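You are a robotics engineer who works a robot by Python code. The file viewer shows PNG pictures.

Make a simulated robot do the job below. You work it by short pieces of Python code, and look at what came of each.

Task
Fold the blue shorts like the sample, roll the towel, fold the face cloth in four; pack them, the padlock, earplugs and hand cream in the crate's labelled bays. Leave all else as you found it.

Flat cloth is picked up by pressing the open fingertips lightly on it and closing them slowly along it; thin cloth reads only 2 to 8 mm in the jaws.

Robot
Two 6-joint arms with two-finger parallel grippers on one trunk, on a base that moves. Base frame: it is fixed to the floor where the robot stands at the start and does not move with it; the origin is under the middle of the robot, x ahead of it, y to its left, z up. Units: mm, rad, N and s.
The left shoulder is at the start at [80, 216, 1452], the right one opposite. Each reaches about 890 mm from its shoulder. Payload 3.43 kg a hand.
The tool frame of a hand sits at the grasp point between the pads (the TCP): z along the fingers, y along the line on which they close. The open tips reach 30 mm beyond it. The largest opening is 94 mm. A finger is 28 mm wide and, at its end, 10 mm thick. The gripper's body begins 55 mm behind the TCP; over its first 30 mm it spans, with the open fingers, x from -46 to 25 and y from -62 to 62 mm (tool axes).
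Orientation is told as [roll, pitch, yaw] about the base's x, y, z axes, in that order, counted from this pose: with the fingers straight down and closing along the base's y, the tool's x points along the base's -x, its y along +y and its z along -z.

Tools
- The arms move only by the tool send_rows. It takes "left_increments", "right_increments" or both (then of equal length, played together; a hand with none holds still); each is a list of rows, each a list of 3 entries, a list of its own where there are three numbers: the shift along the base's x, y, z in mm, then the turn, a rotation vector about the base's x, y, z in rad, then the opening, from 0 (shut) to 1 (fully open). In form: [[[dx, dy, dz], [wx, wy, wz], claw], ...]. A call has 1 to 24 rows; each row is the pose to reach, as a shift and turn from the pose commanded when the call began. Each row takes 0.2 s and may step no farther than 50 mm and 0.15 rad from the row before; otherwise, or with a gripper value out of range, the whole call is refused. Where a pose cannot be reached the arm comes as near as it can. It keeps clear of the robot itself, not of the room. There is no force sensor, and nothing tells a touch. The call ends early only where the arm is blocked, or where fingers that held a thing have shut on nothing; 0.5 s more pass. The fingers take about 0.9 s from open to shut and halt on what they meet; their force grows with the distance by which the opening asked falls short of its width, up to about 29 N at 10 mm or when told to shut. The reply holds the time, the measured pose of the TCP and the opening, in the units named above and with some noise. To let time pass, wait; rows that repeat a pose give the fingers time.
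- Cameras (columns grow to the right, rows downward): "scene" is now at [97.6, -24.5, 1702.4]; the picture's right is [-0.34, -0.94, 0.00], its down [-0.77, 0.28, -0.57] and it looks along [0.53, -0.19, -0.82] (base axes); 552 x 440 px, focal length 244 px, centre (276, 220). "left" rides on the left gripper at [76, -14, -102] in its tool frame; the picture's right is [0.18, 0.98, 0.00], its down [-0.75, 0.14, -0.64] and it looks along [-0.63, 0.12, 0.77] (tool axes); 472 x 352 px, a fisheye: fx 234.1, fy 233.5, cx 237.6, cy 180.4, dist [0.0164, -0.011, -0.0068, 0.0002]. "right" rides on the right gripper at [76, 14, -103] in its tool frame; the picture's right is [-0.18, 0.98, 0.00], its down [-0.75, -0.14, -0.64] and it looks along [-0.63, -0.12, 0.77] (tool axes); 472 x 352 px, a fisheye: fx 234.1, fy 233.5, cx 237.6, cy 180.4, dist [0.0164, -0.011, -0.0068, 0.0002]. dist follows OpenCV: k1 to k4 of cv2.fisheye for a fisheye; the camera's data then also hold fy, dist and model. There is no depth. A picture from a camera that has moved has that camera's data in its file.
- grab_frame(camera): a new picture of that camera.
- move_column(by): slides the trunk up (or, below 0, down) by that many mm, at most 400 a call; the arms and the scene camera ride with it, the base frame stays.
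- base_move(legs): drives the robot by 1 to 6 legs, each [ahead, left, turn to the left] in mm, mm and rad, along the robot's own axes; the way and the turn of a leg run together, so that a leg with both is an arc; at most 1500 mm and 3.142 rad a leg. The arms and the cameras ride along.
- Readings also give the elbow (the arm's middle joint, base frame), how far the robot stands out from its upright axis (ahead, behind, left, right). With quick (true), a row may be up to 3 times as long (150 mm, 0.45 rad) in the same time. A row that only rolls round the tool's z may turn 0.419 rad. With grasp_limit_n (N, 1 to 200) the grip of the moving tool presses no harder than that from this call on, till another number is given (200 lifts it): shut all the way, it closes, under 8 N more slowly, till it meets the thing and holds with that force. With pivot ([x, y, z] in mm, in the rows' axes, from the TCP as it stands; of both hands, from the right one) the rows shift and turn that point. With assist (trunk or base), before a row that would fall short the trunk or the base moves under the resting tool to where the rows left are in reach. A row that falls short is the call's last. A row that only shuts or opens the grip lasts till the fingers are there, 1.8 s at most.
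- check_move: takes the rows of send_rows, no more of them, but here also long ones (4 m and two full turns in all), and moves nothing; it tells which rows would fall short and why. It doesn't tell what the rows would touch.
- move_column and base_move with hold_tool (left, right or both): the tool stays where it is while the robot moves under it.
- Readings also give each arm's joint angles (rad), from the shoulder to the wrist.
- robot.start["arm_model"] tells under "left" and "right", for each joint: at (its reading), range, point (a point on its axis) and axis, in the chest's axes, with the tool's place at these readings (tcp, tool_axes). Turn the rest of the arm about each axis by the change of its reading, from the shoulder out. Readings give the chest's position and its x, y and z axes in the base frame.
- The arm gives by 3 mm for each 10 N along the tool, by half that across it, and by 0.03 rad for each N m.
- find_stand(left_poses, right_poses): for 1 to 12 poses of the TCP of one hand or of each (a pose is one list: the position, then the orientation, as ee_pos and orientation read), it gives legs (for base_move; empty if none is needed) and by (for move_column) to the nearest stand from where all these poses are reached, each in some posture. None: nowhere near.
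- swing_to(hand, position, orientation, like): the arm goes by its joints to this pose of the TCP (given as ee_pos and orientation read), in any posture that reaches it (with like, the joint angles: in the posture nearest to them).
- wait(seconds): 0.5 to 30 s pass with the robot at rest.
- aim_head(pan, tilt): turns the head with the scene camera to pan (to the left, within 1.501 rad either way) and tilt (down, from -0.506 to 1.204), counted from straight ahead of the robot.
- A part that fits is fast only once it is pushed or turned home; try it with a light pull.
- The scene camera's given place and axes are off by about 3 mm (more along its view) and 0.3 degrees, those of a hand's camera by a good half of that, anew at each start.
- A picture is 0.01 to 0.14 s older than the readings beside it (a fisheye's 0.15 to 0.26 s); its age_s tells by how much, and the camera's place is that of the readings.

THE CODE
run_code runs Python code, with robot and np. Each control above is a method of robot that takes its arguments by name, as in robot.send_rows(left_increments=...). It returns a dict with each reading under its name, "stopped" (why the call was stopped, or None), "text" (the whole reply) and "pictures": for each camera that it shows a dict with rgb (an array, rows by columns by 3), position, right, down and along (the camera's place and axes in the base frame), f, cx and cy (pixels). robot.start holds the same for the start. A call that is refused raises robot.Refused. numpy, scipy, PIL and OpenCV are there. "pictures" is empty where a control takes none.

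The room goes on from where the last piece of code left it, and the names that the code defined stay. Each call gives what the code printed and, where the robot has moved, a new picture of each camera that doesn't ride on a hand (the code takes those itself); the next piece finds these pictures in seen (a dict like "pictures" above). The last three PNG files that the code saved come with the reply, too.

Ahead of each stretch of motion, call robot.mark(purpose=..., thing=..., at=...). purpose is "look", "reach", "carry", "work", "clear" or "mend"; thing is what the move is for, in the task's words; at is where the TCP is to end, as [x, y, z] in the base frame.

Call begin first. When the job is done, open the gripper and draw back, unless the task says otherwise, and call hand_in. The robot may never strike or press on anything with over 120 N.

Request:
begin()

```text
The code runs in /workdir/runs/start0.
time: 0.0
left_ee_pos: [458.5, -46.3, 1011.2]
left_orientation: [0.0, 0.0, 0.0]
left_width: 94.1
left_joint angles: [-0.606, 0.337, 0.0, 1.651, 0.0, -1.988, 0.606]
left_elbow: [207.0, 128.0, 1122.0]
right_ee_pos: [299.3, -395.0, 934.4]
right_orientation: [0.005, 0.0, -0.004]
right_width: 94.1
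right_joint angles: [0.688, -0.188, 0.0, 2.037, 0.003, -1.852, -0.684]
right_elbow: [56.0, -196.0, 1089.0]
trunk travel left (down, up): [-783.0, 57.0]
robot x, y, heading: [0.4, -1.8, 0.001]
stands out: [510.0, 330.0, 310.0, 460.0]
chest position: [0.2, -0.1, 1451.3]
chest axes: [[1.0, 0.0, -0.0002], [0.0, 1.0, 0.0001], [0.0002, -0.0001, 1.0]]
head pan, tilt: [-0.349, 0.969]
at 0 s; pictures: scene
```

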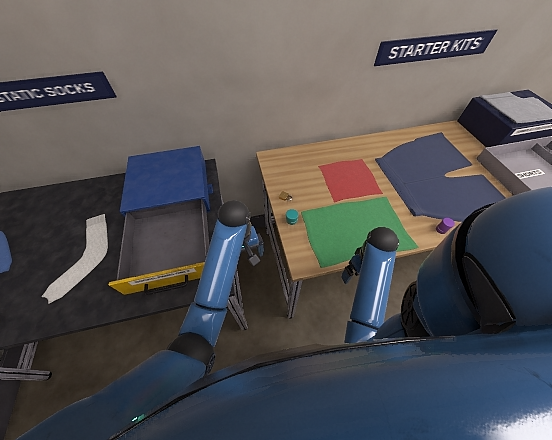

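```python
import json
from PIL import Image
print({k:(v if k not in('pictures','text') else None) for k,v in robot.start.items()})
p=robot.start['pictures']['scene']
print({k:v for k,v in p.items() if k!='rgb'})
Image.fromarray(p['rgb']).resize((1656,1320),Image.LANCZOS).save('s0.png')
print([m for m in dir(robot) if not m.startswith('_')])
```

```text
{'stopped': None, 'text': None, 'time': 0.0, 'left_ee_pos': [458.5, -46.3, 1011.2], 'left_orientation': [0.0, 0.0, 0.0], 'left_width': 94.1, 'left_joint angles': [-0.606, 0.337, 0.0, 1.651, 0.0, -1.988, 0.606], 'left_elbow': [207.0, 128.0, 1122.0], 'right_ee_pos': [299.3, -395.0, 934.4], 'right_orientation': [0.005, 0.0, -0.004], 'right_width': 94.1, 'right_joint angles': [0.688, -0.188, 0.0, 2.037, 0.003, -1.852, -0.684], 'right_elbow': [56.0, -196.0, 1089.0], 'trunk travel left (down, up)': [-783.0, 57.0], 'robot x, y, heading': [0.4, -1.8, 0.001], 'stands out': [510.0, 330.0, 310.0, 460.0], 'chest position': [0.2, -0.1, 1451.3], 'chest axes': [[1.0, 0.0, -0.0002], [0.0, 1.0, 0.0001], [0.0002, -0.0001, 1.0]], 'head pan, tilt': [-0.349, 0.969], 'pictures': None, 'arm_model': {'left': {'at': [-0.60528, 0.33702, 0.0, 1.65091, 0.00017, -1.98793, 0.60511], 'range': [[-1.8675, 1.8675], [-1.15192, 2.16421], [0.0, 0.0], [0.03491, 2.56563], [-2.86234, 2.86234], [-2.00713, 2.00713], [-3.00197, 3.00197]], 'point': [[79.7, 215.8, 102.1], [79.8, 215.7, 0.2], [109.3, 195.3, -102.4], [207.1, 127.7, -329.6], [295.8, 66.3, -322.2], [458.2, -46.0, -234.7], [458.2, -46.1, -304.7]], 'axis': [[-0.0002, 0.0001, 1.0], [-0.569, -0.8224, 0.0], [0.0, 0.0, 0.0], [-0.569, -0.8224, 0.0], [-0.7518, 0.5201, -0.4053], [-0.569, -0.8223, 0.0002], [0.0, 0.0002, 1.0]], 'slides': [False, False, False, False, False, False, False], 'tcp': [458.2, -46.1, -439.7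], 'tool_axes': [[-1.0, 0.0002, 0.0], [0.0002, 1.0, -0.0002], [0.0, -0.0002, -1.0]]}, 'right': {'at': [0.68836, -0.18884, 0.0, 2.03628, 0.00401, -1.8511, -0.68417], 'range': [[-1.8675, 1.8675], [-1.15192, 2.16421], [0.0, 0.0], [0.03491, 2.56563], [-2.86234, 2.86234], [-2.00713, 2.00713], [-3.00197, 3.00197]], 'point': [[79.7, -215.5, 102.1], [79.8, -215.5, 0.2], [64.0, -202.6, -106.6], [55.4, -195.4, -362.7], [138.7, -263.9, -370.5], [299.1, -395.9, -311.5], [299.1, -395.5, -381.5]], 'axis': [[0.0002, -0.0001, -1.0], [-0.6353, -0.7723, 0.0], [0.0, 0.0, 0.0], [-0.6353, -0.7723, 0.0], [0.7429, -0.6111, 0.2732], [-0.6345, -0.7729, -0.0039], [-0.0003, 0.0053, -1.0]], 'slides': [False, False, False, False, False, False, False], 'tcp': [299.0, -394.8, -516.5], 'tool_axes': [[-1.0, 0.0032, 0.0003], [0.0032, 1.0, 0.0053], [-0.0003, 0.0053, -1.0]]}}}
{'position': array([  97.6,  -24.5, 1702.4]), 'right': array([-0.3414, -0.9399,  0.    ]), 'down': array([-0.7745,  0.2814, -0.5665]), 'along': array([ 0.5325, -0.1934, -0.8241]), 'f': 244.2, 'cx': 276.0, 'cy': 220.0, 'age_s': 0.082}
['Refused', 'start']
at 0 s; pictures: s0.png
```

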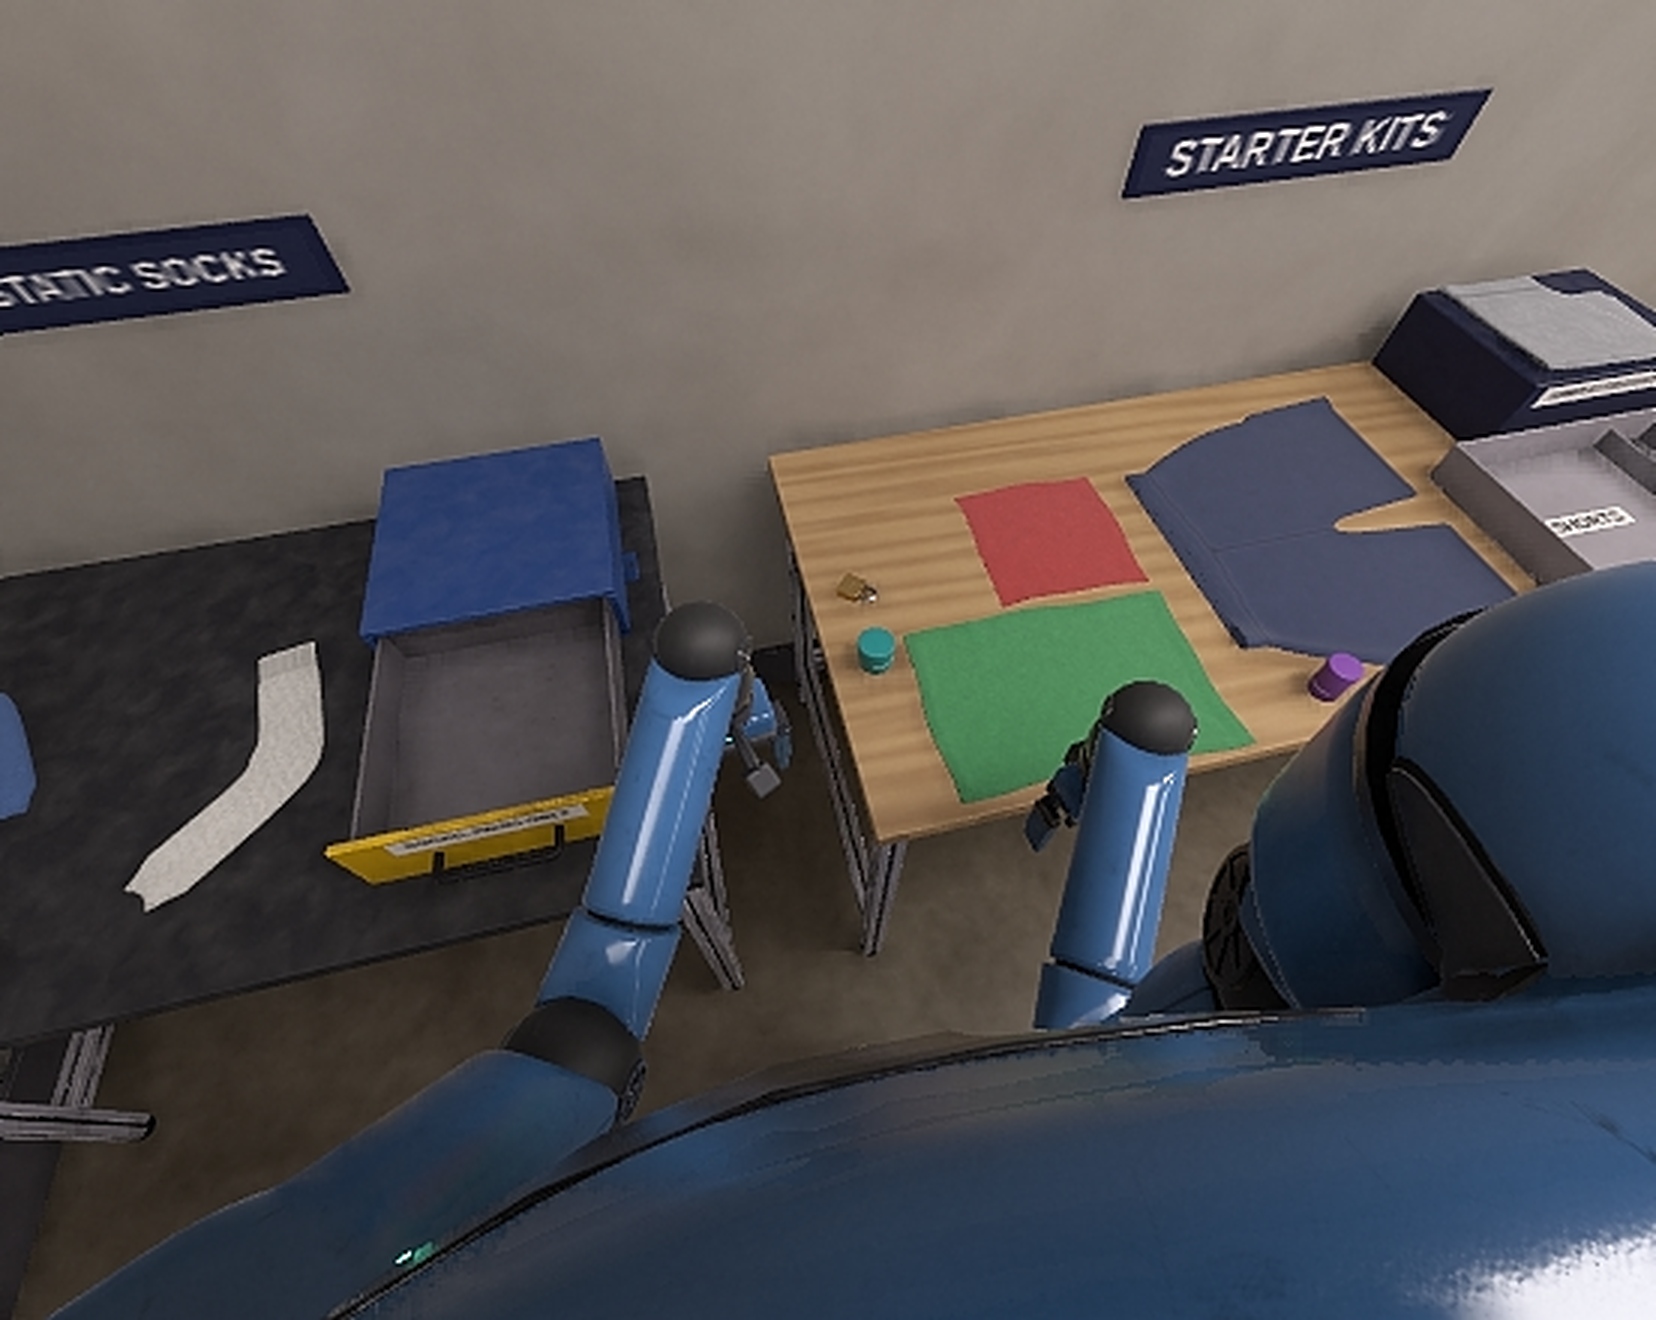

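```python
import cv2, math, os
from scipy.spatial.transform import Rotation as Rot
def save(p,name,scale=3,box=None):
    im=Image.fromarray(p['rgb'])
    if box: im=im.crop(box)
    im.resize((int(im.width*scale),int(im.height*scale)),Image.LANCZOS).save(name)
def ray(p,u,v):
    if p.get('dist') is not None:
        K=np.array([[p['f'],0,p['cx']],[0,p.get('fy',p['f']),p['cy']],[0,0,1.]])
        xy=cv2.fisheye.undistortPoints(np.array([[[u,v]]],float),K,np.array(p['dist'],float))[0,0]
    else:
        xy=[(u-p['cx'])/p['f'],(v-p['cy'])/p['f']]
    d=np.array(p['right'])*xy[0]+np.array(p['down'])*xy[1]+np.array(p['along'])
    return np.array(p['position'],float),d/np.linalg.norm(d)
def onz(p,u,v,z):
    o,d=ray(p,u,v); return o+d*(z-o[2])/d[2]
def proj(p,P):
    P=np.atleast_2d(np.array(P,float))-np.array(p['position'])
    c=np.stack([P@np.array(p['right']),P@np.array(p['down']),P@np.array(p['along'])],1)
    if p.get('dist') is not None:
        r=np.hypot(c[:,0],c[:,1])+1e-9; th=np.arctan2(r,c[:,2]); k=p['dist']
        td=th*(1+k[0]*th**2+k[1]*th**4+k[2]*th**6+k[3]*th**8)
        return np.stack([p['cx']+p['f']*td*c[:,0]/r,p['cy']+p.get('fy',p['f'])*td*c[:,1]/r],1)
    return np.stack([p['cx']+p['f']*c[:,0]/c[:,2],p['cy']+p['f']*c[:,1]/c[:,2]],1)
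def tri(obs):
    A=np.zeros((3,3));b=np.zeros(3)
    for p,u,v in obs:
        o,d=ray(p,u,v);M=np.eye(3)-np.outer(d,d);A+=M;b+=M@o
    X=np.linalg.solve(A,b)
    return X,[float(np.linalg.norm(np.cross(X-ray(p,u,v)[0],ray(p,u,v)[1]))) for p,u,v in obs]
P0=robot.start['pictures']['scene']
robot.mark(purpose='look',thing='crate and sample',at=[299,-395,934])
r=robot.aim_head(pan=-0.95,tilt=0.7)
print(r['text'])
P1=robot.grab_frame(camera='scene')['pictures']['scene']
save(P1,'s1.png')
```

```text
time: 1.4
left_ee_pos: [458.5, -46.3, 1011.2]
left_orientation: [0.0, 0.0, 0.0]
left_width: 94.1
left_joint angles: [-0.606, 0.337, 0.0, 1.651, 0.0, -1.988, 0.606]
left_elbow: [207.0, 128.0, 1122.0]
right_ee_pos: [299.3, -395.0, 934.4]
right_orientation: [0.005, 0.0, -0.004]
right_width: 94.1
right_joint angles: [0.688, -0.188, 0.0, 2.037, 0.003, -1.852, -0.684]
right_elbow: [56.0, -196.0, 1089.0]
trunk travel left (down, up): [-783.0, 57.0]
robot x, y, heading: [0.4, -1.8, 0.001]
stands out: [510.0, 330.0, 310.0, 460.0]
chest position: [0.2, -0.2, 1451.3]
chest axes: [[1.0, 0.0, -0.0001], [0.0, 1.0, 0.0001], [0.0001, -0.0001, 1.0]]
head pan, tilt: [-0.949, 0.7]
at 1 s; pictures: scene, s1.png
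```

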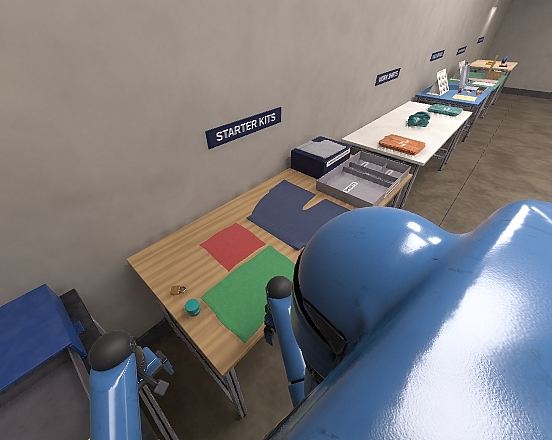

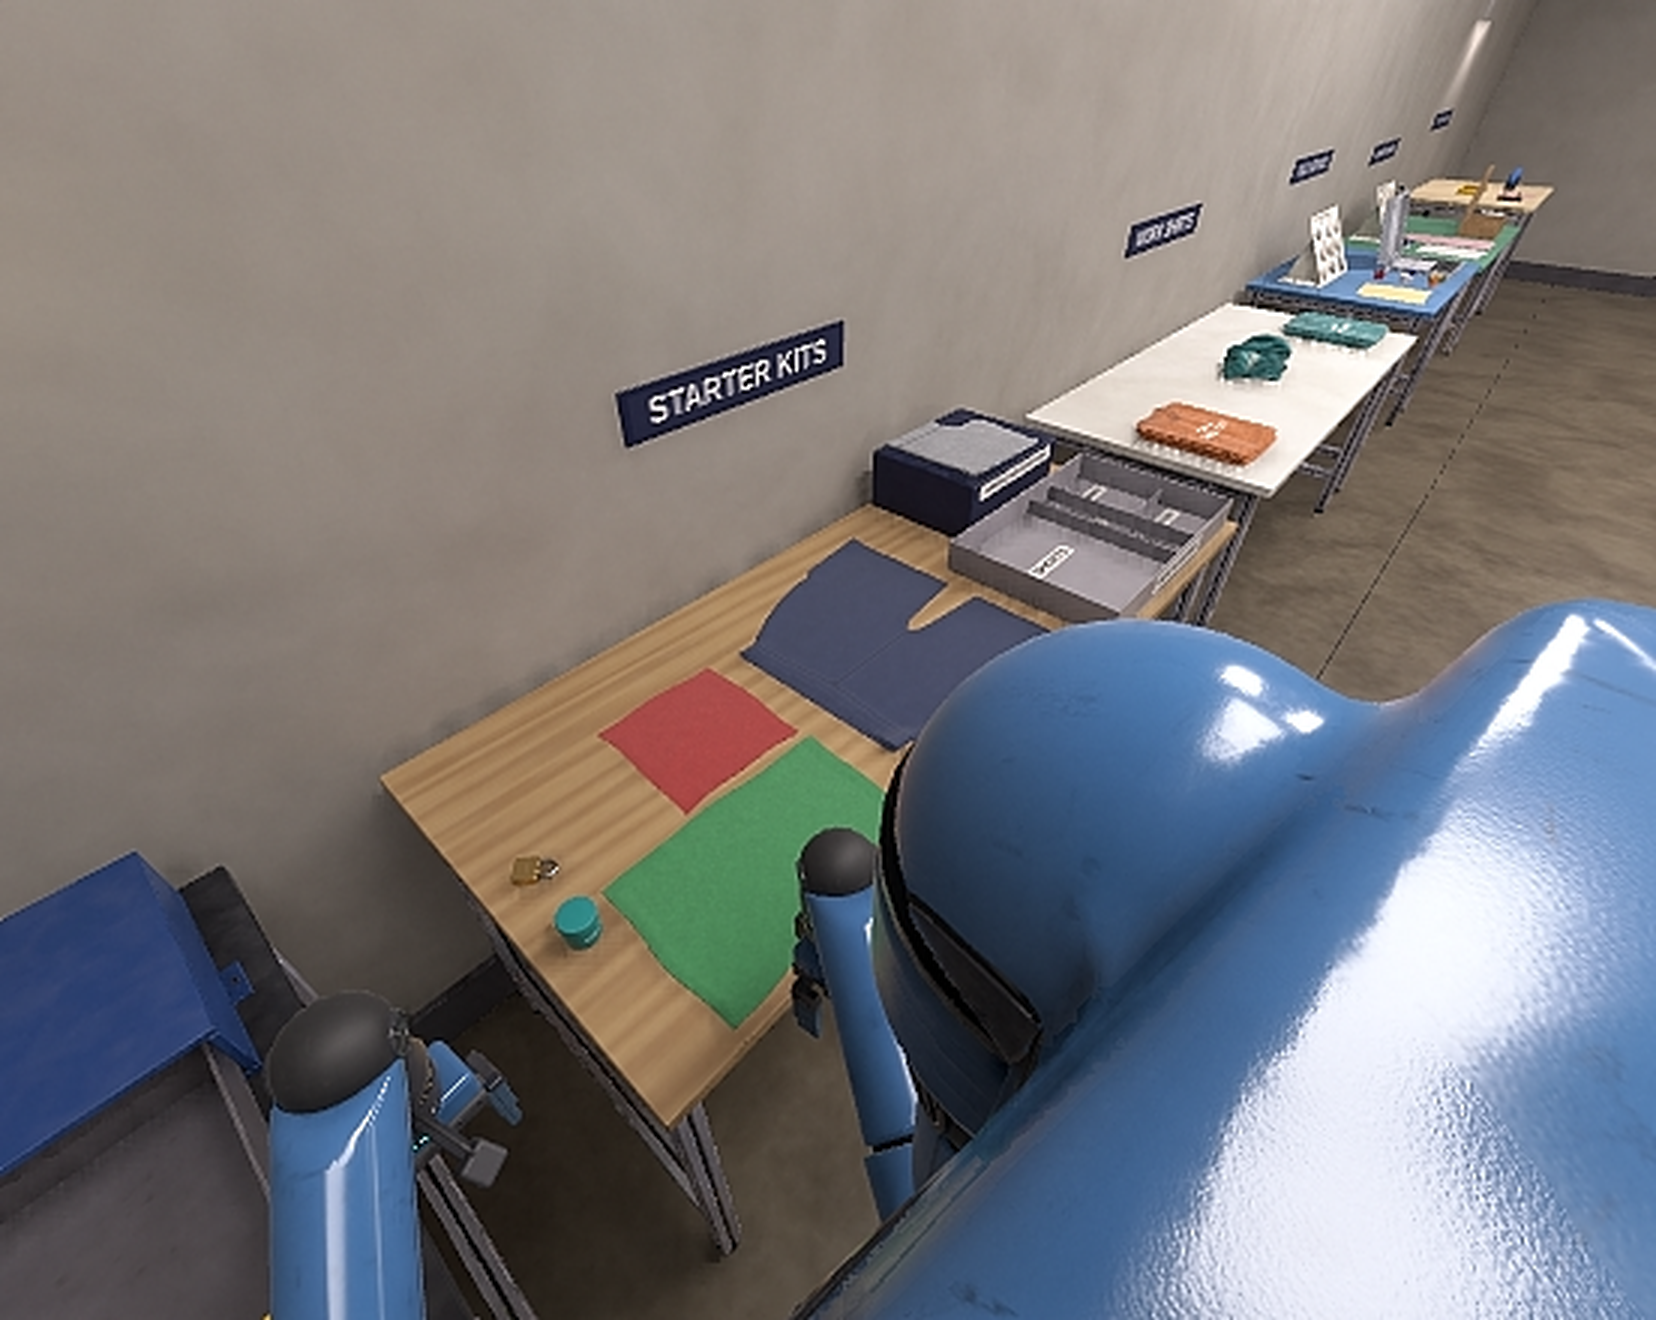

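```python
print({k:v for k,v in P1.items() if k!='rgb'})
print('foot',onz(P0,870/3,955/3,0),onz(P1,728/3,1255/3,0))
for z in (700,750,800,850):
    print(z,'FL',onz(P0,878/3,838/3,z).round(),onz(P1,668/3,1126/3,z).round(),'BL',onz(P0,768/3,457/3,z).round(),onz(P1,381/3,778/3,z).round(),'front',onz(P0,1290/3,745/3,z).round(),'FR',onz(P1,1236/3,522/3,z).round())
print('wall', onz(P0,775/3,660/3,0),onz(P1,480/3,1005/3,0))
```

```text
{'position': array([  79.7,  -69.3, 1723.6]), 'right': array([-0.8134, -0.5817,  0.    ]), 'down': array([-0.3747,  0.5239, -0.765 ]), 'along': array([ 0.4449, -0.6223, -0.6441]), 'f': 244.2, 'cx': 276.0, 'cy': 220.0, 'age_s': 0.087}
foot [ 422.89145198 -241.25534461    0.        ] [ 422.40961259 -229.20717075    0.        ]
700 FL [ 432. -222.  700.] [ 428. -216.  700.] BL [1262. -317.  700.] [1255. -313.  700.] front [ 354. -873.  700.] FR [  208. -2209.   700.]
750 FL [ 416. -212.  750.] [ 411. -209.  750.] BL [1204. -302.  750.] [1197. -301.  750.] front [ 341. -831.  750.] FR [  201. -2104.   750.]
800 FL [ 399. -202.  800.] [ 394. -202.  800.] BL [1146. -287.  800.] [1140. -290.  800.] front [ 328. -789.  800.] FR [  195. -2000.   800.]
850 FL [ 382. -192.  850.] [ 377. -194.  850.] BL [1088. -273.  850.] [1083. -278.  850.] front [ 315. -746.  850.] FR [  189. -1895.   850.]
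wall [1248.64345316 -283.55331869    0.        ] [ 1.20346056e+03 -2.39646882e+02 -2.27373675e-13]
at 1 s; pictures: none, as the robot has not moved
```

```python
TH=-0.116
O=np.array([413.,-210.])
EV=np.array([math.cos(TH),math.sin(TH)]); EU=np.array([math.sin(TH),-math.cos(TH)])
def W(u,v,z=0): 
    q=O+u*EU+v*EV; return np.array([q[0],q[1],z])
def T(P): 
    q=np.array(P[:2])-O; return np.array([q@EU,q@EV]+list(P[2:]))
from PIL import ImageDraw
def top(p,name,z,u0,u1,v0,v1,s=1.0,grid=100,marks=None):
    us=np.arange(u0,u1,1/s); vs=np.arange(v1,v0,-1/s)
    U,V=np.meshgrid(us,vs)
    XY=O[None,None,:]+U[...,None]*EU+V[...,None]*EV
    P=np.concatenate([XY,np.full(U.shape+(1,),z)],2).reshape(-1,3)
    uv=proj(p,P).reshape(U.shape+(2,)).astype(np.float32)
    im=cv2.remap(p['rgb'],uv[...,0]-0.5*(p.get('dist') is None),uv[...,1]-0.5*(p.get('dist') is None),cv2.INTER_CUBIC)
    im=Image.fromarray(im); d=ImageDraw.Draw(im,'RGBA')
    if grid:
        for u in range(int(math.ceil(u0/grid))*grid,int(u1),grid):
            d.line([((u-u0)*s,0),((u-u0)*s,im.height)],fill=(255,255,255,60)); d.text(((u-u0)*s+2,2),str(u),fill=(255,255,0))
        for v in range(int(math.ceil(v0/grid))*grid,int(v1),grid):
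            d.line([(0,(v1-v)*s),(im.width,(v1-v)*s)],fill=(255,255,255,60)); d.text((2,(v1-v)*s+2),str(v),fill=(255,255,0))
    for m in (marks or []):
        x,y=(m[0]-u0)*s,(v1-m[1])*s; d.ellipse([x-3,y-3,x+3,y+3],outline=(255,0,0))
    if name: im.save(name)
    return np.array(im)
top(P0,'t0.png',750,-100,2100,-100,900,0.7);top(P1,'t1.png',750,-100,2100,-100,900,0.7);
```

```text
at 1 s; pictures: t0.png, t1.png
```

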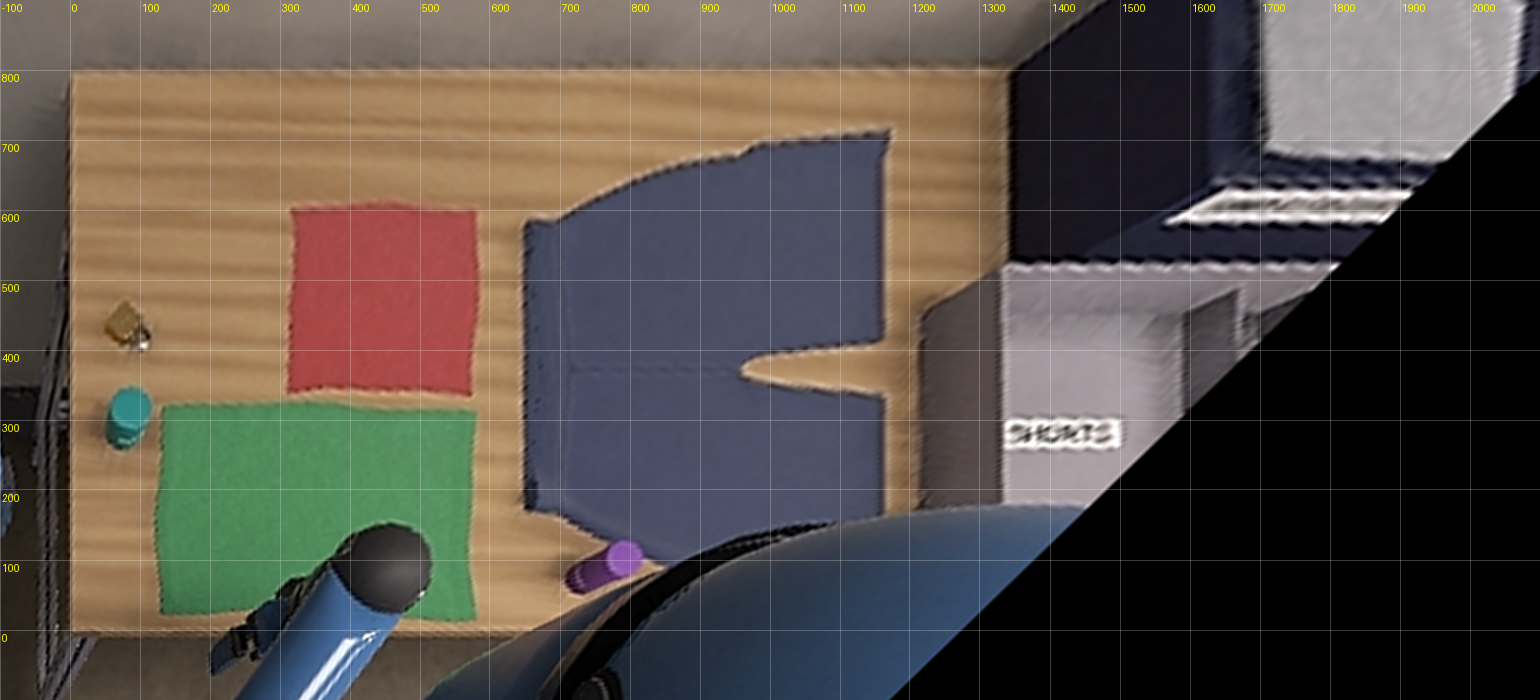

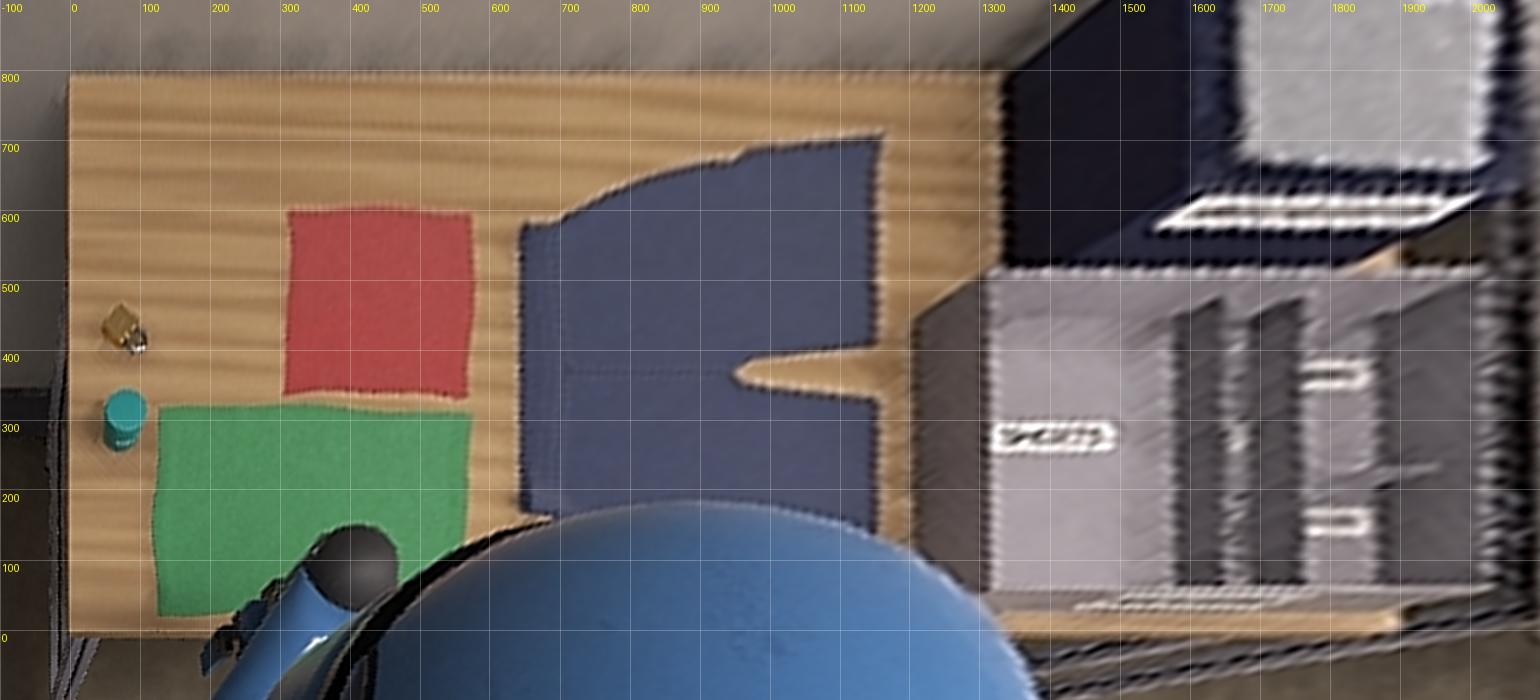

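```python
S={}
def upd(r):
    for k,v in r.items():
        if k not in('pictures','text'): S[k]=v
    return r
upd(r)
def leg_to(u,v,head=TH):
    x,y,h=S['robot x, y, heading']; t=W(u,v)[:2]-np.array([x,y]); dth=head-h
    a=-(h+dth/2); R=np.array([[math.cos(a),-math.sin(a)],[math.sin(a),math.cos(a)]])
    k=(dth/2)/math.sin(dth/2) if abs(dth)>1e-6 else 1
    d=k*R@t; return [float(d[0]),float(d[1]),float(dth)]
print(leg_to(1200,-400))
robot.mark(purpose='look',thing='sample and crate labels',at=list(W(1595,-100,934)))
r=upd(robot.base_move(legs=[leg_to(1200,-400)]))
print(r['text'])
r=upd(robot.aim_head(pan=-0.15,tilt=0.85))
P2=robot.grab_frame(camera='scene')['pictures']['scene']
save(P2,'s2.png')
print(T(S['robot x, y, heading']))
```

```text
[-45.61871419582191, -1359.4803461651488, -0.117]
time: 9.9
left_ee_pos: [326.4, -1433.9, 1011.3]
left_orientation: [0.0, 0.0, -0.117]
left_width: 94.1
left_joint angles: [-0.606, 0.337, 0.0, 1.651, 0.0, -1.988, 0.606]
left_elbow: [97.0, -1233.0, 1122.0]
right_ee_pos: [127.9, -1761.9, 934.6]
right_orientation: [0.005, 0.0, -0.12]
right_width: 94.1
right_joint angles: [0.688, -0.188, 0.0, 2.037, 0.003, -1.852, -0.684]
right_elbow: [-91.0, -1536.0, 1089.0]
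trunk travel left (down, up): [-783.0, 57.0]
robot x, y, heading: [-126.8, -1339.0, -0.117]
stands out: [510.0, 340.0, 330.0, 460.0]
chest position: [-123.4, -1334.7, 1451.3]
chest axes: [[0.9932, -0.1161, 0.0], [0.1161, 0.9932, -0.0004], [0.0001, 0.0004, 1.0]]
head pan, tilt: [-0.949, 0.7]
[ 1.18388907e+03 -4.05501807e+02 -1.17000000e-01]
at 11 s; pictures: scene, s2.png
```

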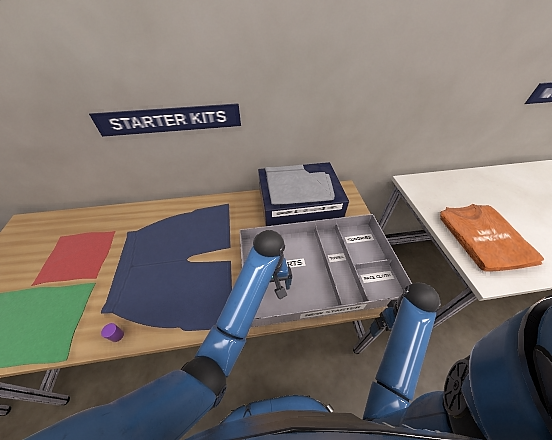

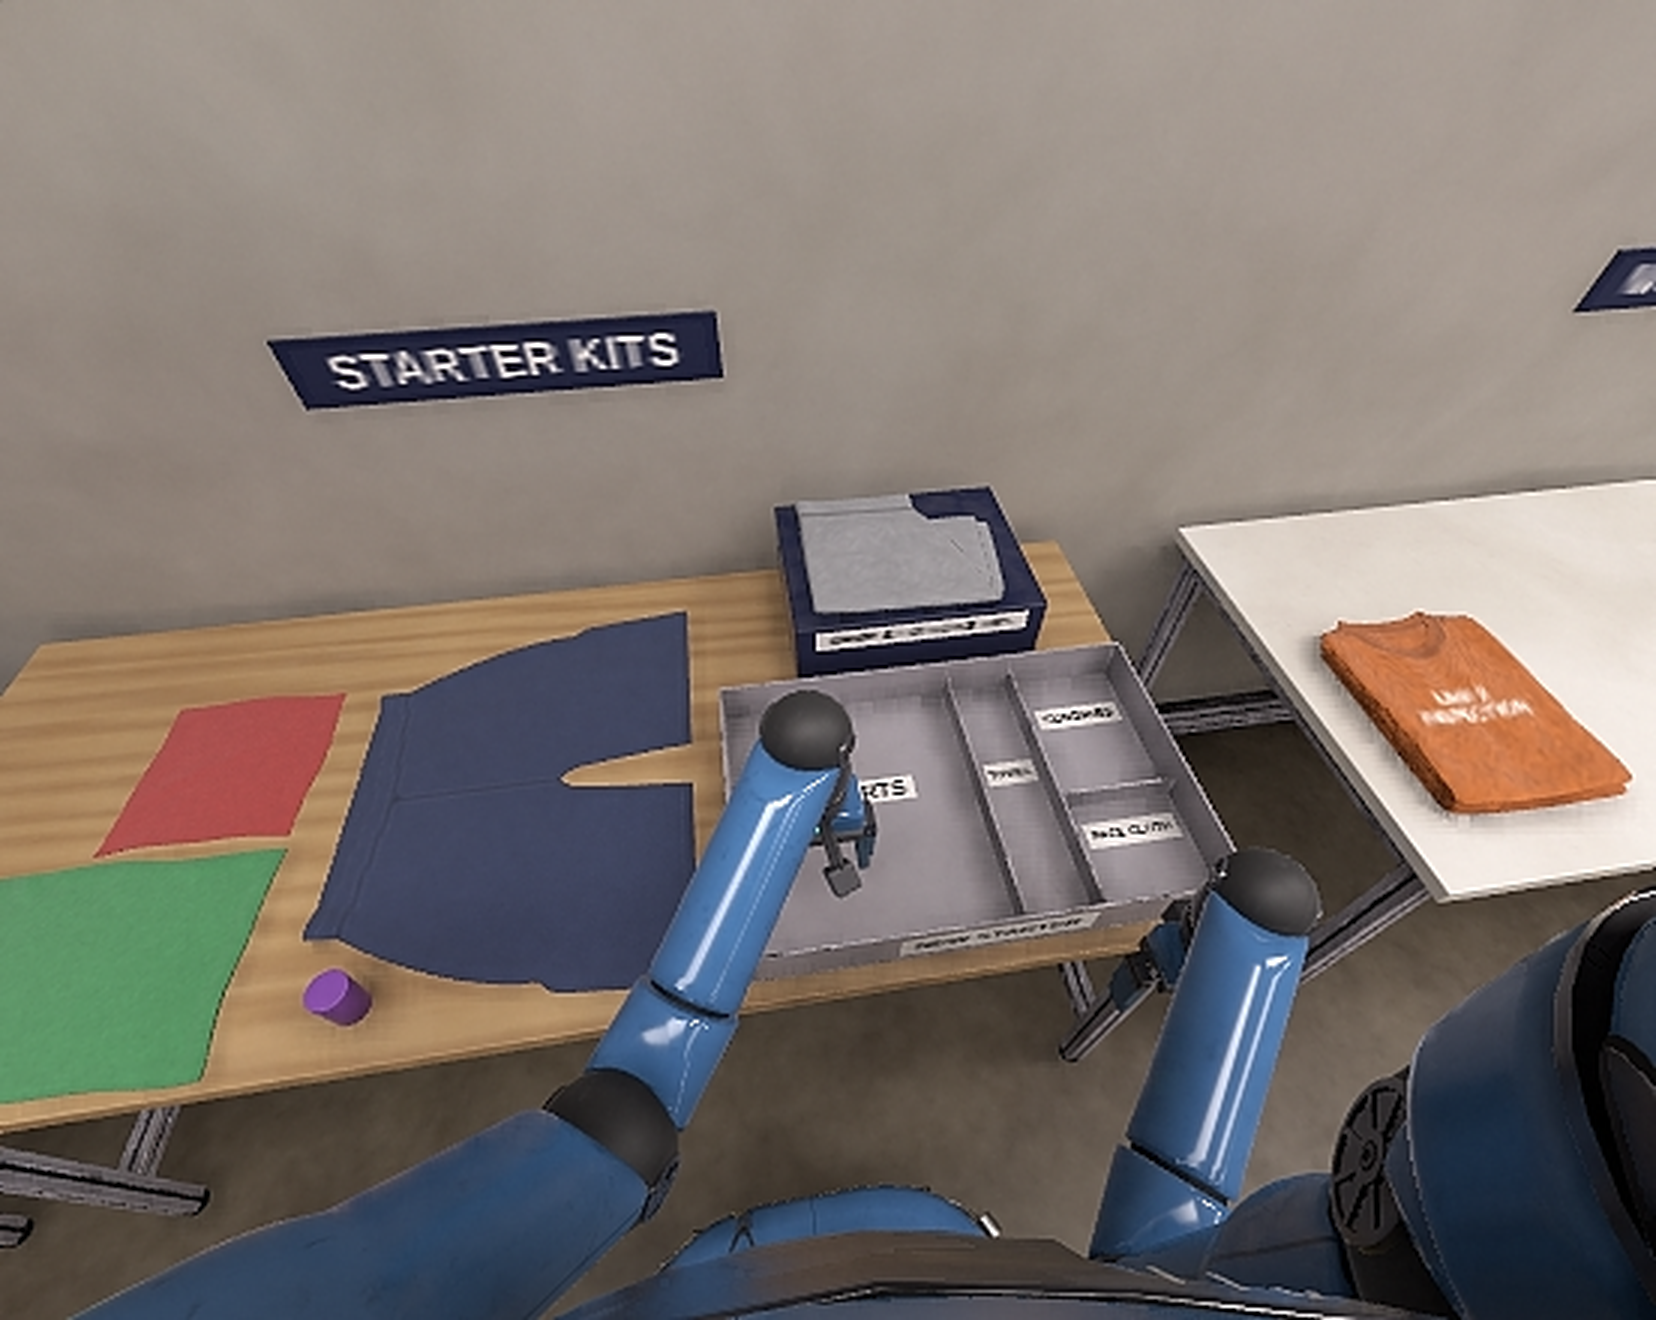

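```python
def grab(cam,n=1):
    ps=[robot.grab_frame(camera=cam)['pictures'][cam] for i in range(n)]
    p=dict(ps[-1]); p['rgb']=np.mean([q['rgb'].astype(float) for q in ps],0).round().astype(np.uint8); return p
P2=grab('scene',6)
print({k:v for k,v in P2.items() if k!='rgb'})
def tt(obs):
    X,e=tri(obs); return T(X).round(1),np.round(e,1)
print('red BL',tt([(P0,955/3,498/3),(P1,598/3,735/3),(P2,181/3,709/3)]))
print('red BR',tt([(P0,1087/3,478/3),(P1,708/3,668/3),(P2,346/3,693/3)]))
print('red FL',tt([(P0,1004/3,606/3),(P1,687/3,814/3),(P2,94/3,857/3)]))
print('red FR',tt([(P0,1148/3,580/3),(P1,797/3,733/3),(P2,290/3,834/3)]))
print('sh far hem',tt([(P0,1327/3,398/3),(P1,853/3,539/3),(P2,686/3,612/3)]))
print('sh crotch',tt([(P0,1335/3,525/3),(P1,908/3,627/3),(P2,561/3,779/3)]))
print('box top BL',tt([(P0,1417/3,293/3),(P1,873/3,450/3),(P2,775/3,506/3)]))
print('box top BR',tt([(P0,1587/3,269/3),(P1,960/3,408/3),(P2,990/3,487/3)]))
print('box top FL',tt([(P0,1538/3,385/3),(P1,970/3,485/3),(P2,793/3,632/3)]))
print('crate BL',tt([(P0,1455/3,443/3),(P1,948/3,543/3),(P2,720/3,689/3)]))
print('crate BR',tt([(P1,1082/3,452/3),(P2,1118/3,643/3)]))
save(P2,'a.png',10,(245,150,365,235))
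L=grab('left',2);R=grab('right',2)
print({k:v for k,v in L.items() if k!='rgb'})
Image.fromarray(np.hstack([L['rgb'],R['rgb']])).resize((1888,704),Image.LANCZOS).save('b.png')
```

```text
{'position': array([  -18. , -1359.3,  1711.4]), 'right': array([-2.623e-01, -9.650e-01, -1.000e-04]), 'down': array([-0.724 ,  0.1968, -0.6611]), 'along': array([ 0.638 , -0.1733, -0.7503]), 'f': 244.2, 'cx': 276.0, 'cy': 220.0, 'age_s': 0.077}
red BL (array([291.9, 551.7, 799.4]), array([2.4, 0.7, 1.8]))
red BR (array([539.3, 546.3, 799.7]), array([2.2, 1.1, 1.4]))
red FL (array([285.6, 300. , 802.2]), array([3.3, 1. , 3.2]))
red FR (array([531.6, 298.8, 798.6]), array([4.3, 2.3, 2.8]))
sh far hem (array([1081.4,  639.7,  810.7]), array([3.8, 3.4, 2.3]))
sh crotch (array([894.3, 332.2, 805.8]), array([4.3, 1.5, 5.7]))
box top BL (array([1254.2,  731.4,  949.7]), array([2.1, 0.6, 2.5]))
box top BR (array([1632.2,  728.5,  950.1]), array([3.2, 1.8, 2.2]))
box top FL (array([1249.3,  434.8,  953.5]), array([2.6, 6.8, 6.8]))
crate BL (array([1134.9,  408.8,  870.8]), array([5.4, 3.4, 3.2]))
crate BR (array([1752.1,  403.9,  875.9]), array([2.5, 2.5]))
{'position': array([  248.4, -1439.7,  1113.5]), 'right': array([-7.050e-02,  9.975e-01,  8.000e-04]), 'down': array([0.7657, 0.0537, 0.641 ]), 'along': array([ 0.6394,  0.0459, -0.7676]), 'f': 234.1, 'cx': 237.6, 'cy': 180.4, 'fy': 233.5, 'dist': array([ 0.0164, -0.011 , -0.0068,  0.0002]), 'model': 'fisheye', 'age_s': 0.19}
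at 11 s; pictures: a.png, b.png
```

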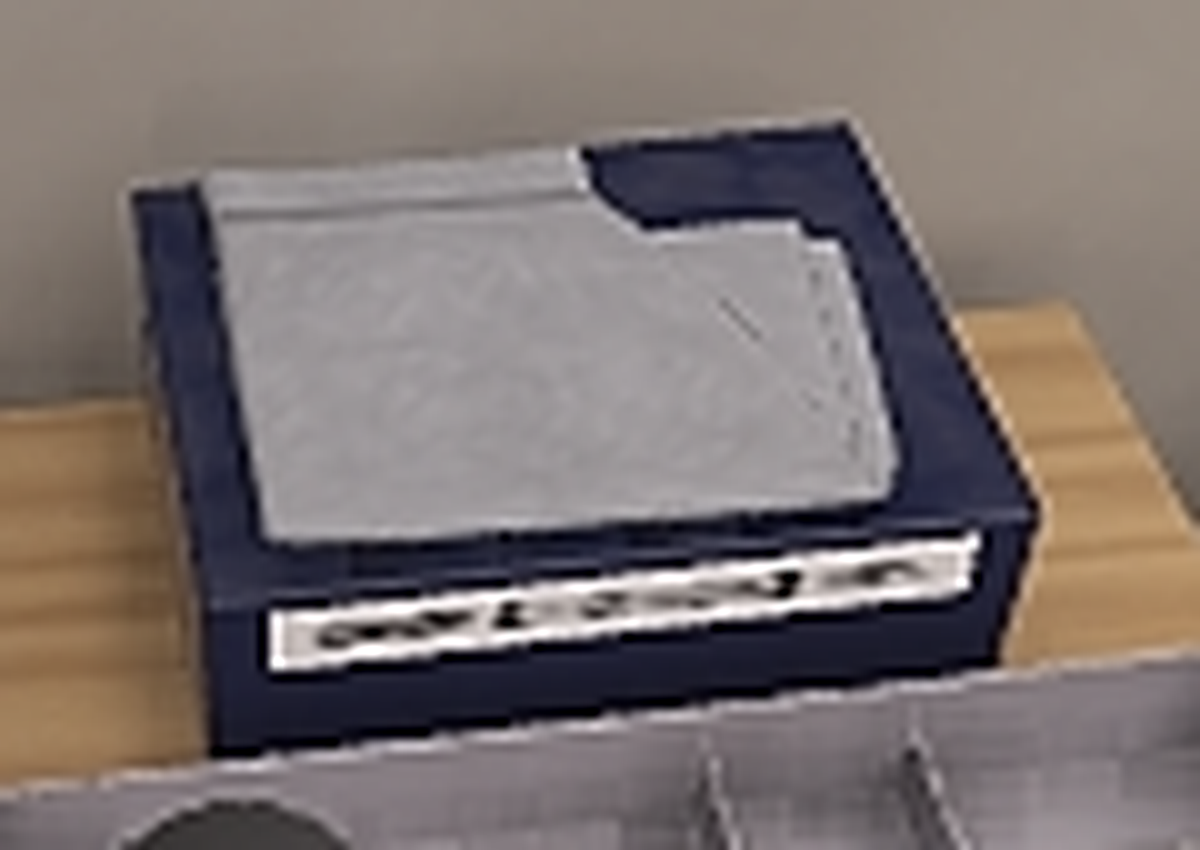

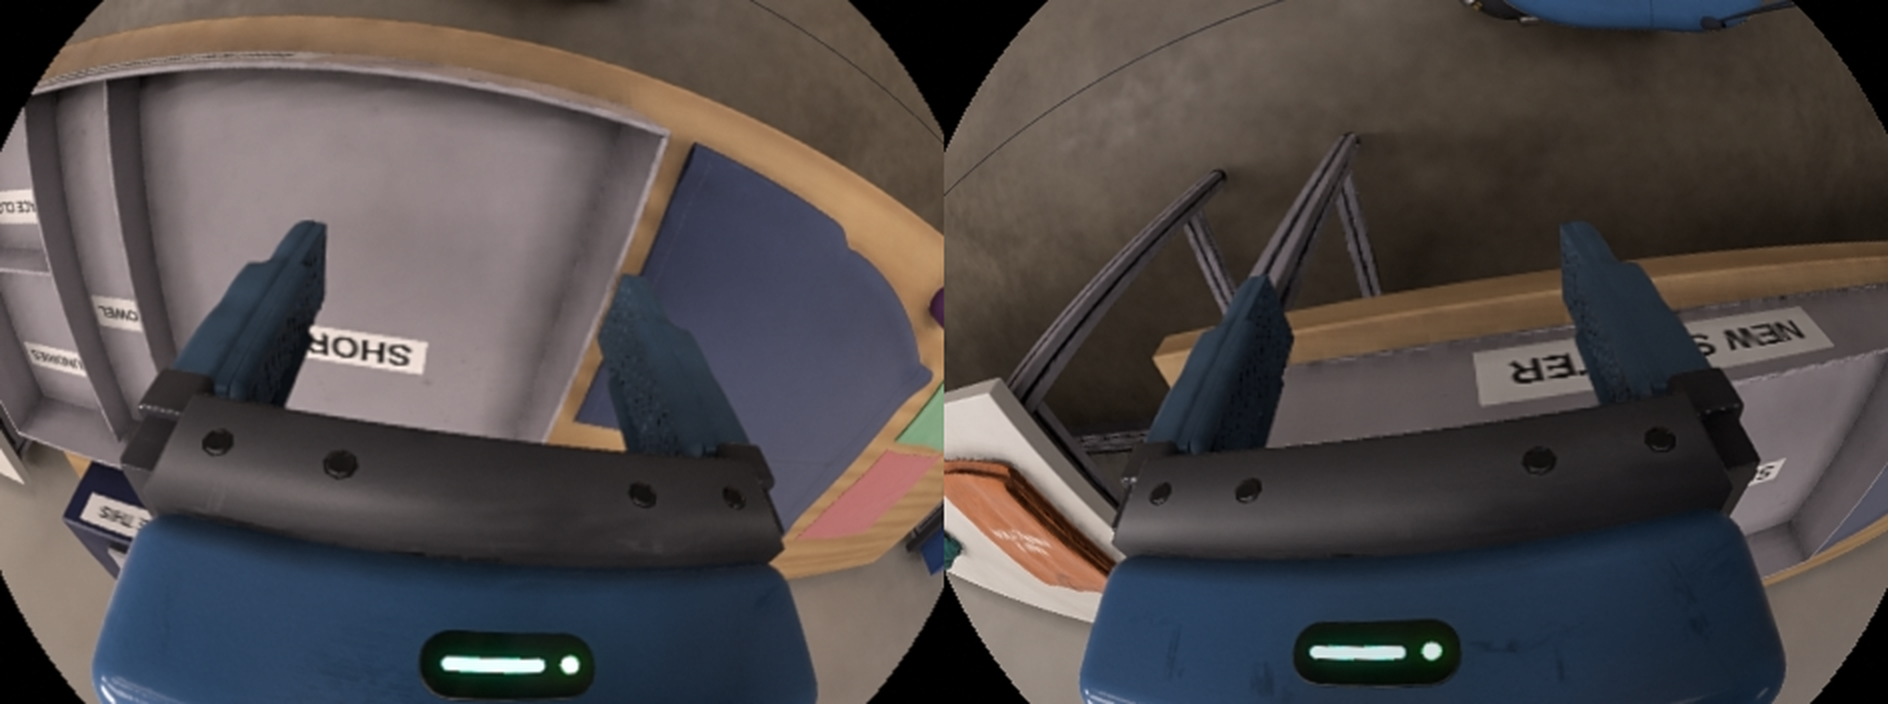

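```python
ZT=800
for p,pts in ((P0,[(878,838),(768,457),(1290,745),(1372,361)]),(P1,[(668,1126),(381,778),(1236,522),(868,504)]),(P2,[(41,645),(1057,541),(0,1126),(600,1030),(1140,948)])):
    print([T(onz(p,a/3,b/3,ZT)).round()[:2].tolist() for a,b in pts])
a=top(P2,None,965,1220,1680,400,780,2,50)
b=top(P1,None,965,1220,1680,400,780,2,50)
Image.fromarray(np.hstack([a,b])).save('a.png')
top(P2,'b.png',ZT+5,450,1250,-50,750,1.5,50);
```

```text
[[-6.0, -15.0], [-8.0, 737.0], [585.0, -17.0], [1269.0, 742.0]]
[[-6.0, -20.0], [-5.0, 731.0], [1803.0, -9.0], [1252.0, 738.0]]
[[2.0, 730.0], [1795.0, 737.0], [343.0, -23.0], [968.0, -22.0], [1620.0, -26.0]]
at 11 s; pictures: a.png, b.png
```

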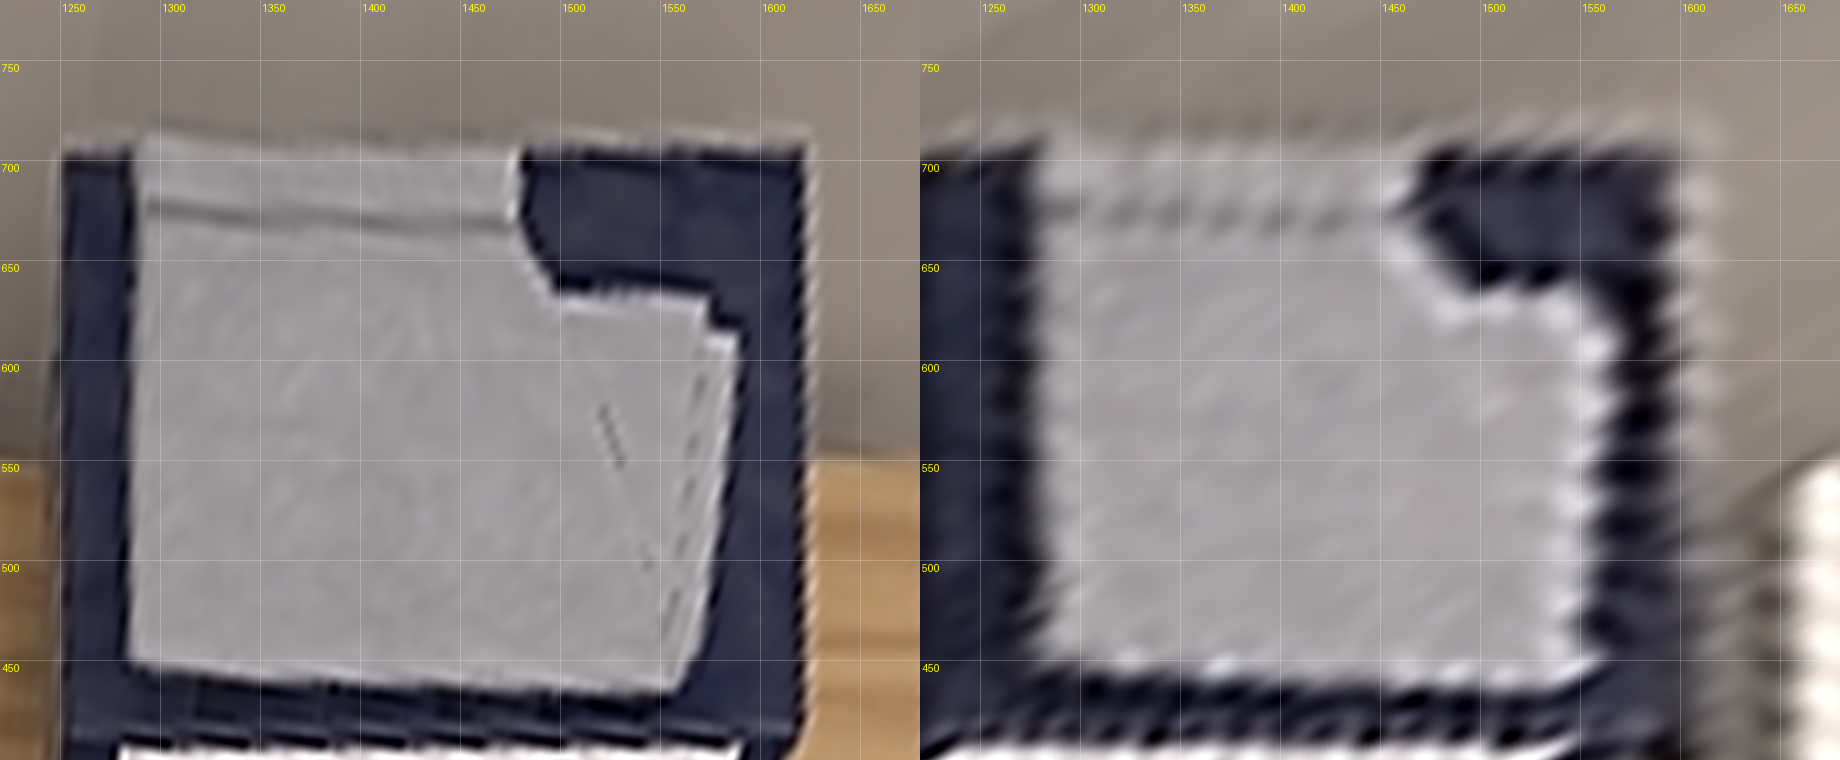

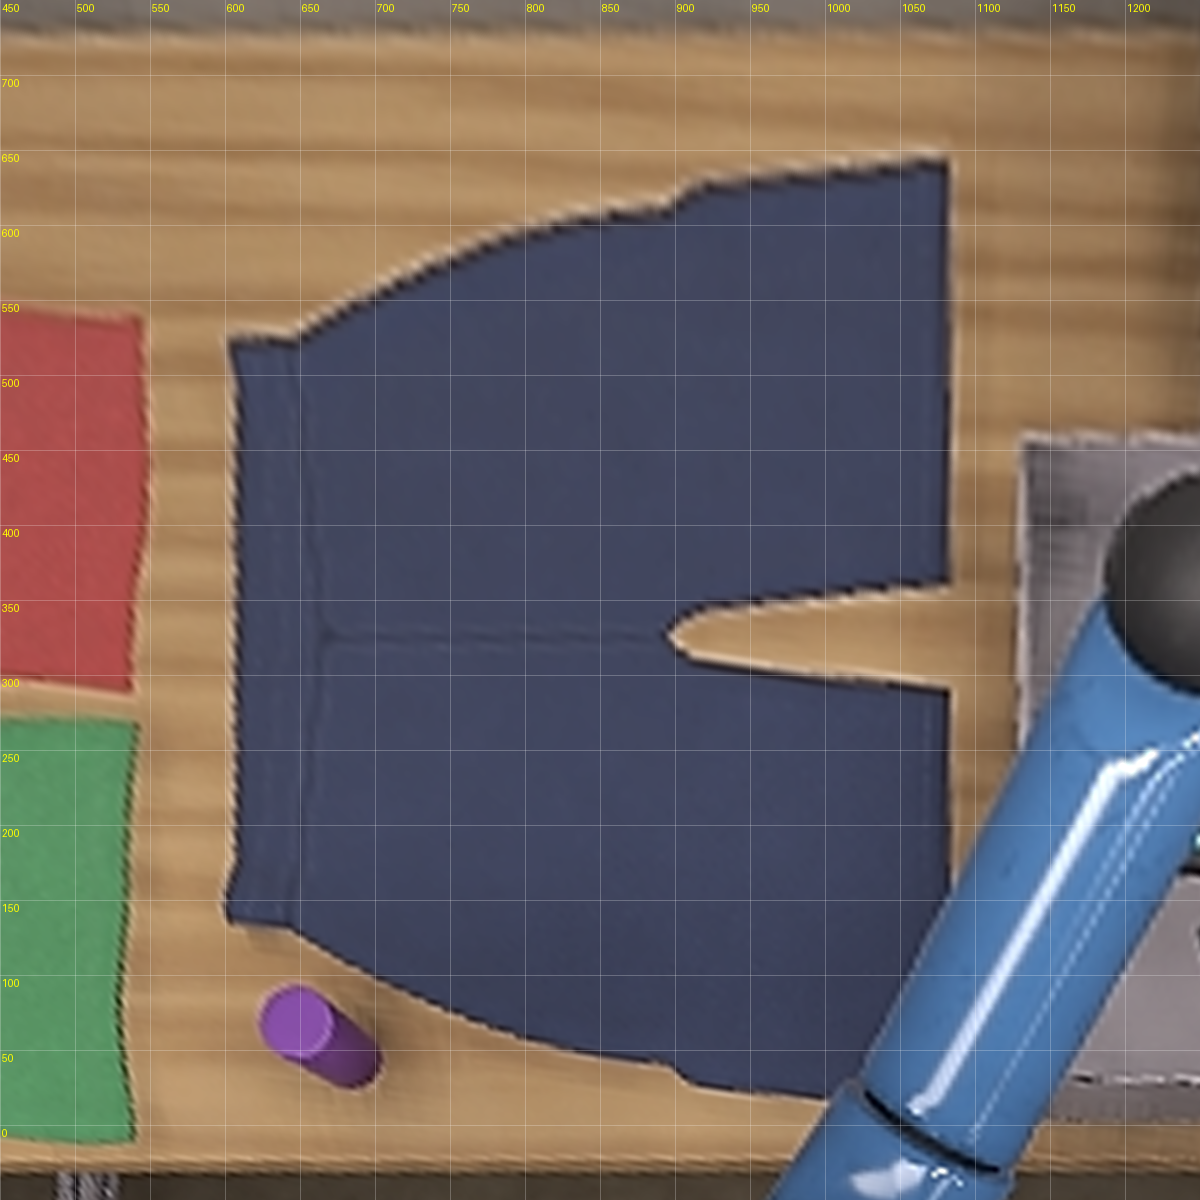

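```python
AM=robot.start['arm_model']
def fk(side,q):
    m=AM[side]; Rm=np.eye(3); t=np.zeros(3); pts=[]
    for i in range(7):
        p=np.array(m['point'][i]); a=np.array(m['axis'][i]); pts.append(Rm@p+t)
        if np.linalg.norm(a)<.5: continue
        Ri=Rot.from_rotvec(a/np.linalg.norm(a)*(q[i]-m['at'][i])).as_matrix()
        t=Rm@(p-Ri@p)+t; Rm=Rm@Ri
    return Rm@np.array(m['tcp'])+t, Rm@np.array(m['tool_axes']).T, pts
R0=np.diag([-1.,1.,-1.])
def rpy2R(o): return Rot.from_euler('xyz',o).as_matrix()@R0
def R2rpy(Rm): return Rot.from_matrix(Rm@R0.T).as_euler('xyz')
print(fk('left',S['left_joint angles'])[0], fk('left',[0]*7)[0].round(),[p.round() for p in fk('left',[0]*7)[2]])
def body(P):
    x,y,h=S['robot x, y, heading']; d=np.array(P[:2])-[x,y]
    return np.array([d@[math.cos(h),math.sin(h)],d@[-math.sin(h),math.cos(h)],P[2]]).round()
for z in (100,200,300,400): print(z,body(onz(P2,850/3,1189/3,z)),body(onz(R,(1690-944)/2,31/2,z)),body(onz(P2,990/3,1222/3,z)),body(onz(R,(1528-944)/2,18/2,z)))
for z in (1300,1400,1500,1550): print(z,body(onz(P2,850/3,1235/3,z)))
save(R,'a.png',5,(230,0,472,100)); save(P2,'b.png',6,(180,370,400,440))
for hand,pos in (('right',W(1050,615,830)),('left',W(630,500,830))):
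    print(robot.find_stand(**{hand+'_poses':[[*pos,0,0,TH]]})['text'])
```

```text
[ 458.01861807  -46.33863872 -439.68173706] [  80.  216. -885.] [array([ 80., 216., 102.]), array([ 80., 216.,   0.]), array([  80.,  216., -108.]), array([ 117.,  216., -362.]), array([  80.,  216., -464.]), array([  80.,  216., -680.]), array([  80.,  216., -750.])]
100 [260. -69. 100.] [245. 181. 100.] [ 177. -304.  100.] [ 220. -165.  100.]
200 [250. -66. 200.] [243. 122. 200.] [ 173. -285.  200.] [ 220. -187.  200.]
300 [241. -62. 300.] [241.  62. 300.] [ 169. -267.  300.] [ 221. -210.  300.]
400 [232. -58. 400.] [239.   3. 400.] [ 165. -249.  400.] [ 222. -233.  400.]
1300 [ 132.  -21. 1300.]
1400 [ 127.  -17. 1400.]
1500 [ 122.  -14. 1500.]
1550 [ 119.  -13. 1550.]
legs: [[225.0, 225.0, 0.0], [0.0, 0.0, 0.524]]
by: -300.0
legs: [[225.0, 375.0, 0.0], [0.0, 0.0, -0.524]]
by: -200.0
at 11 s; pictures: scene, a.png, b.png
```

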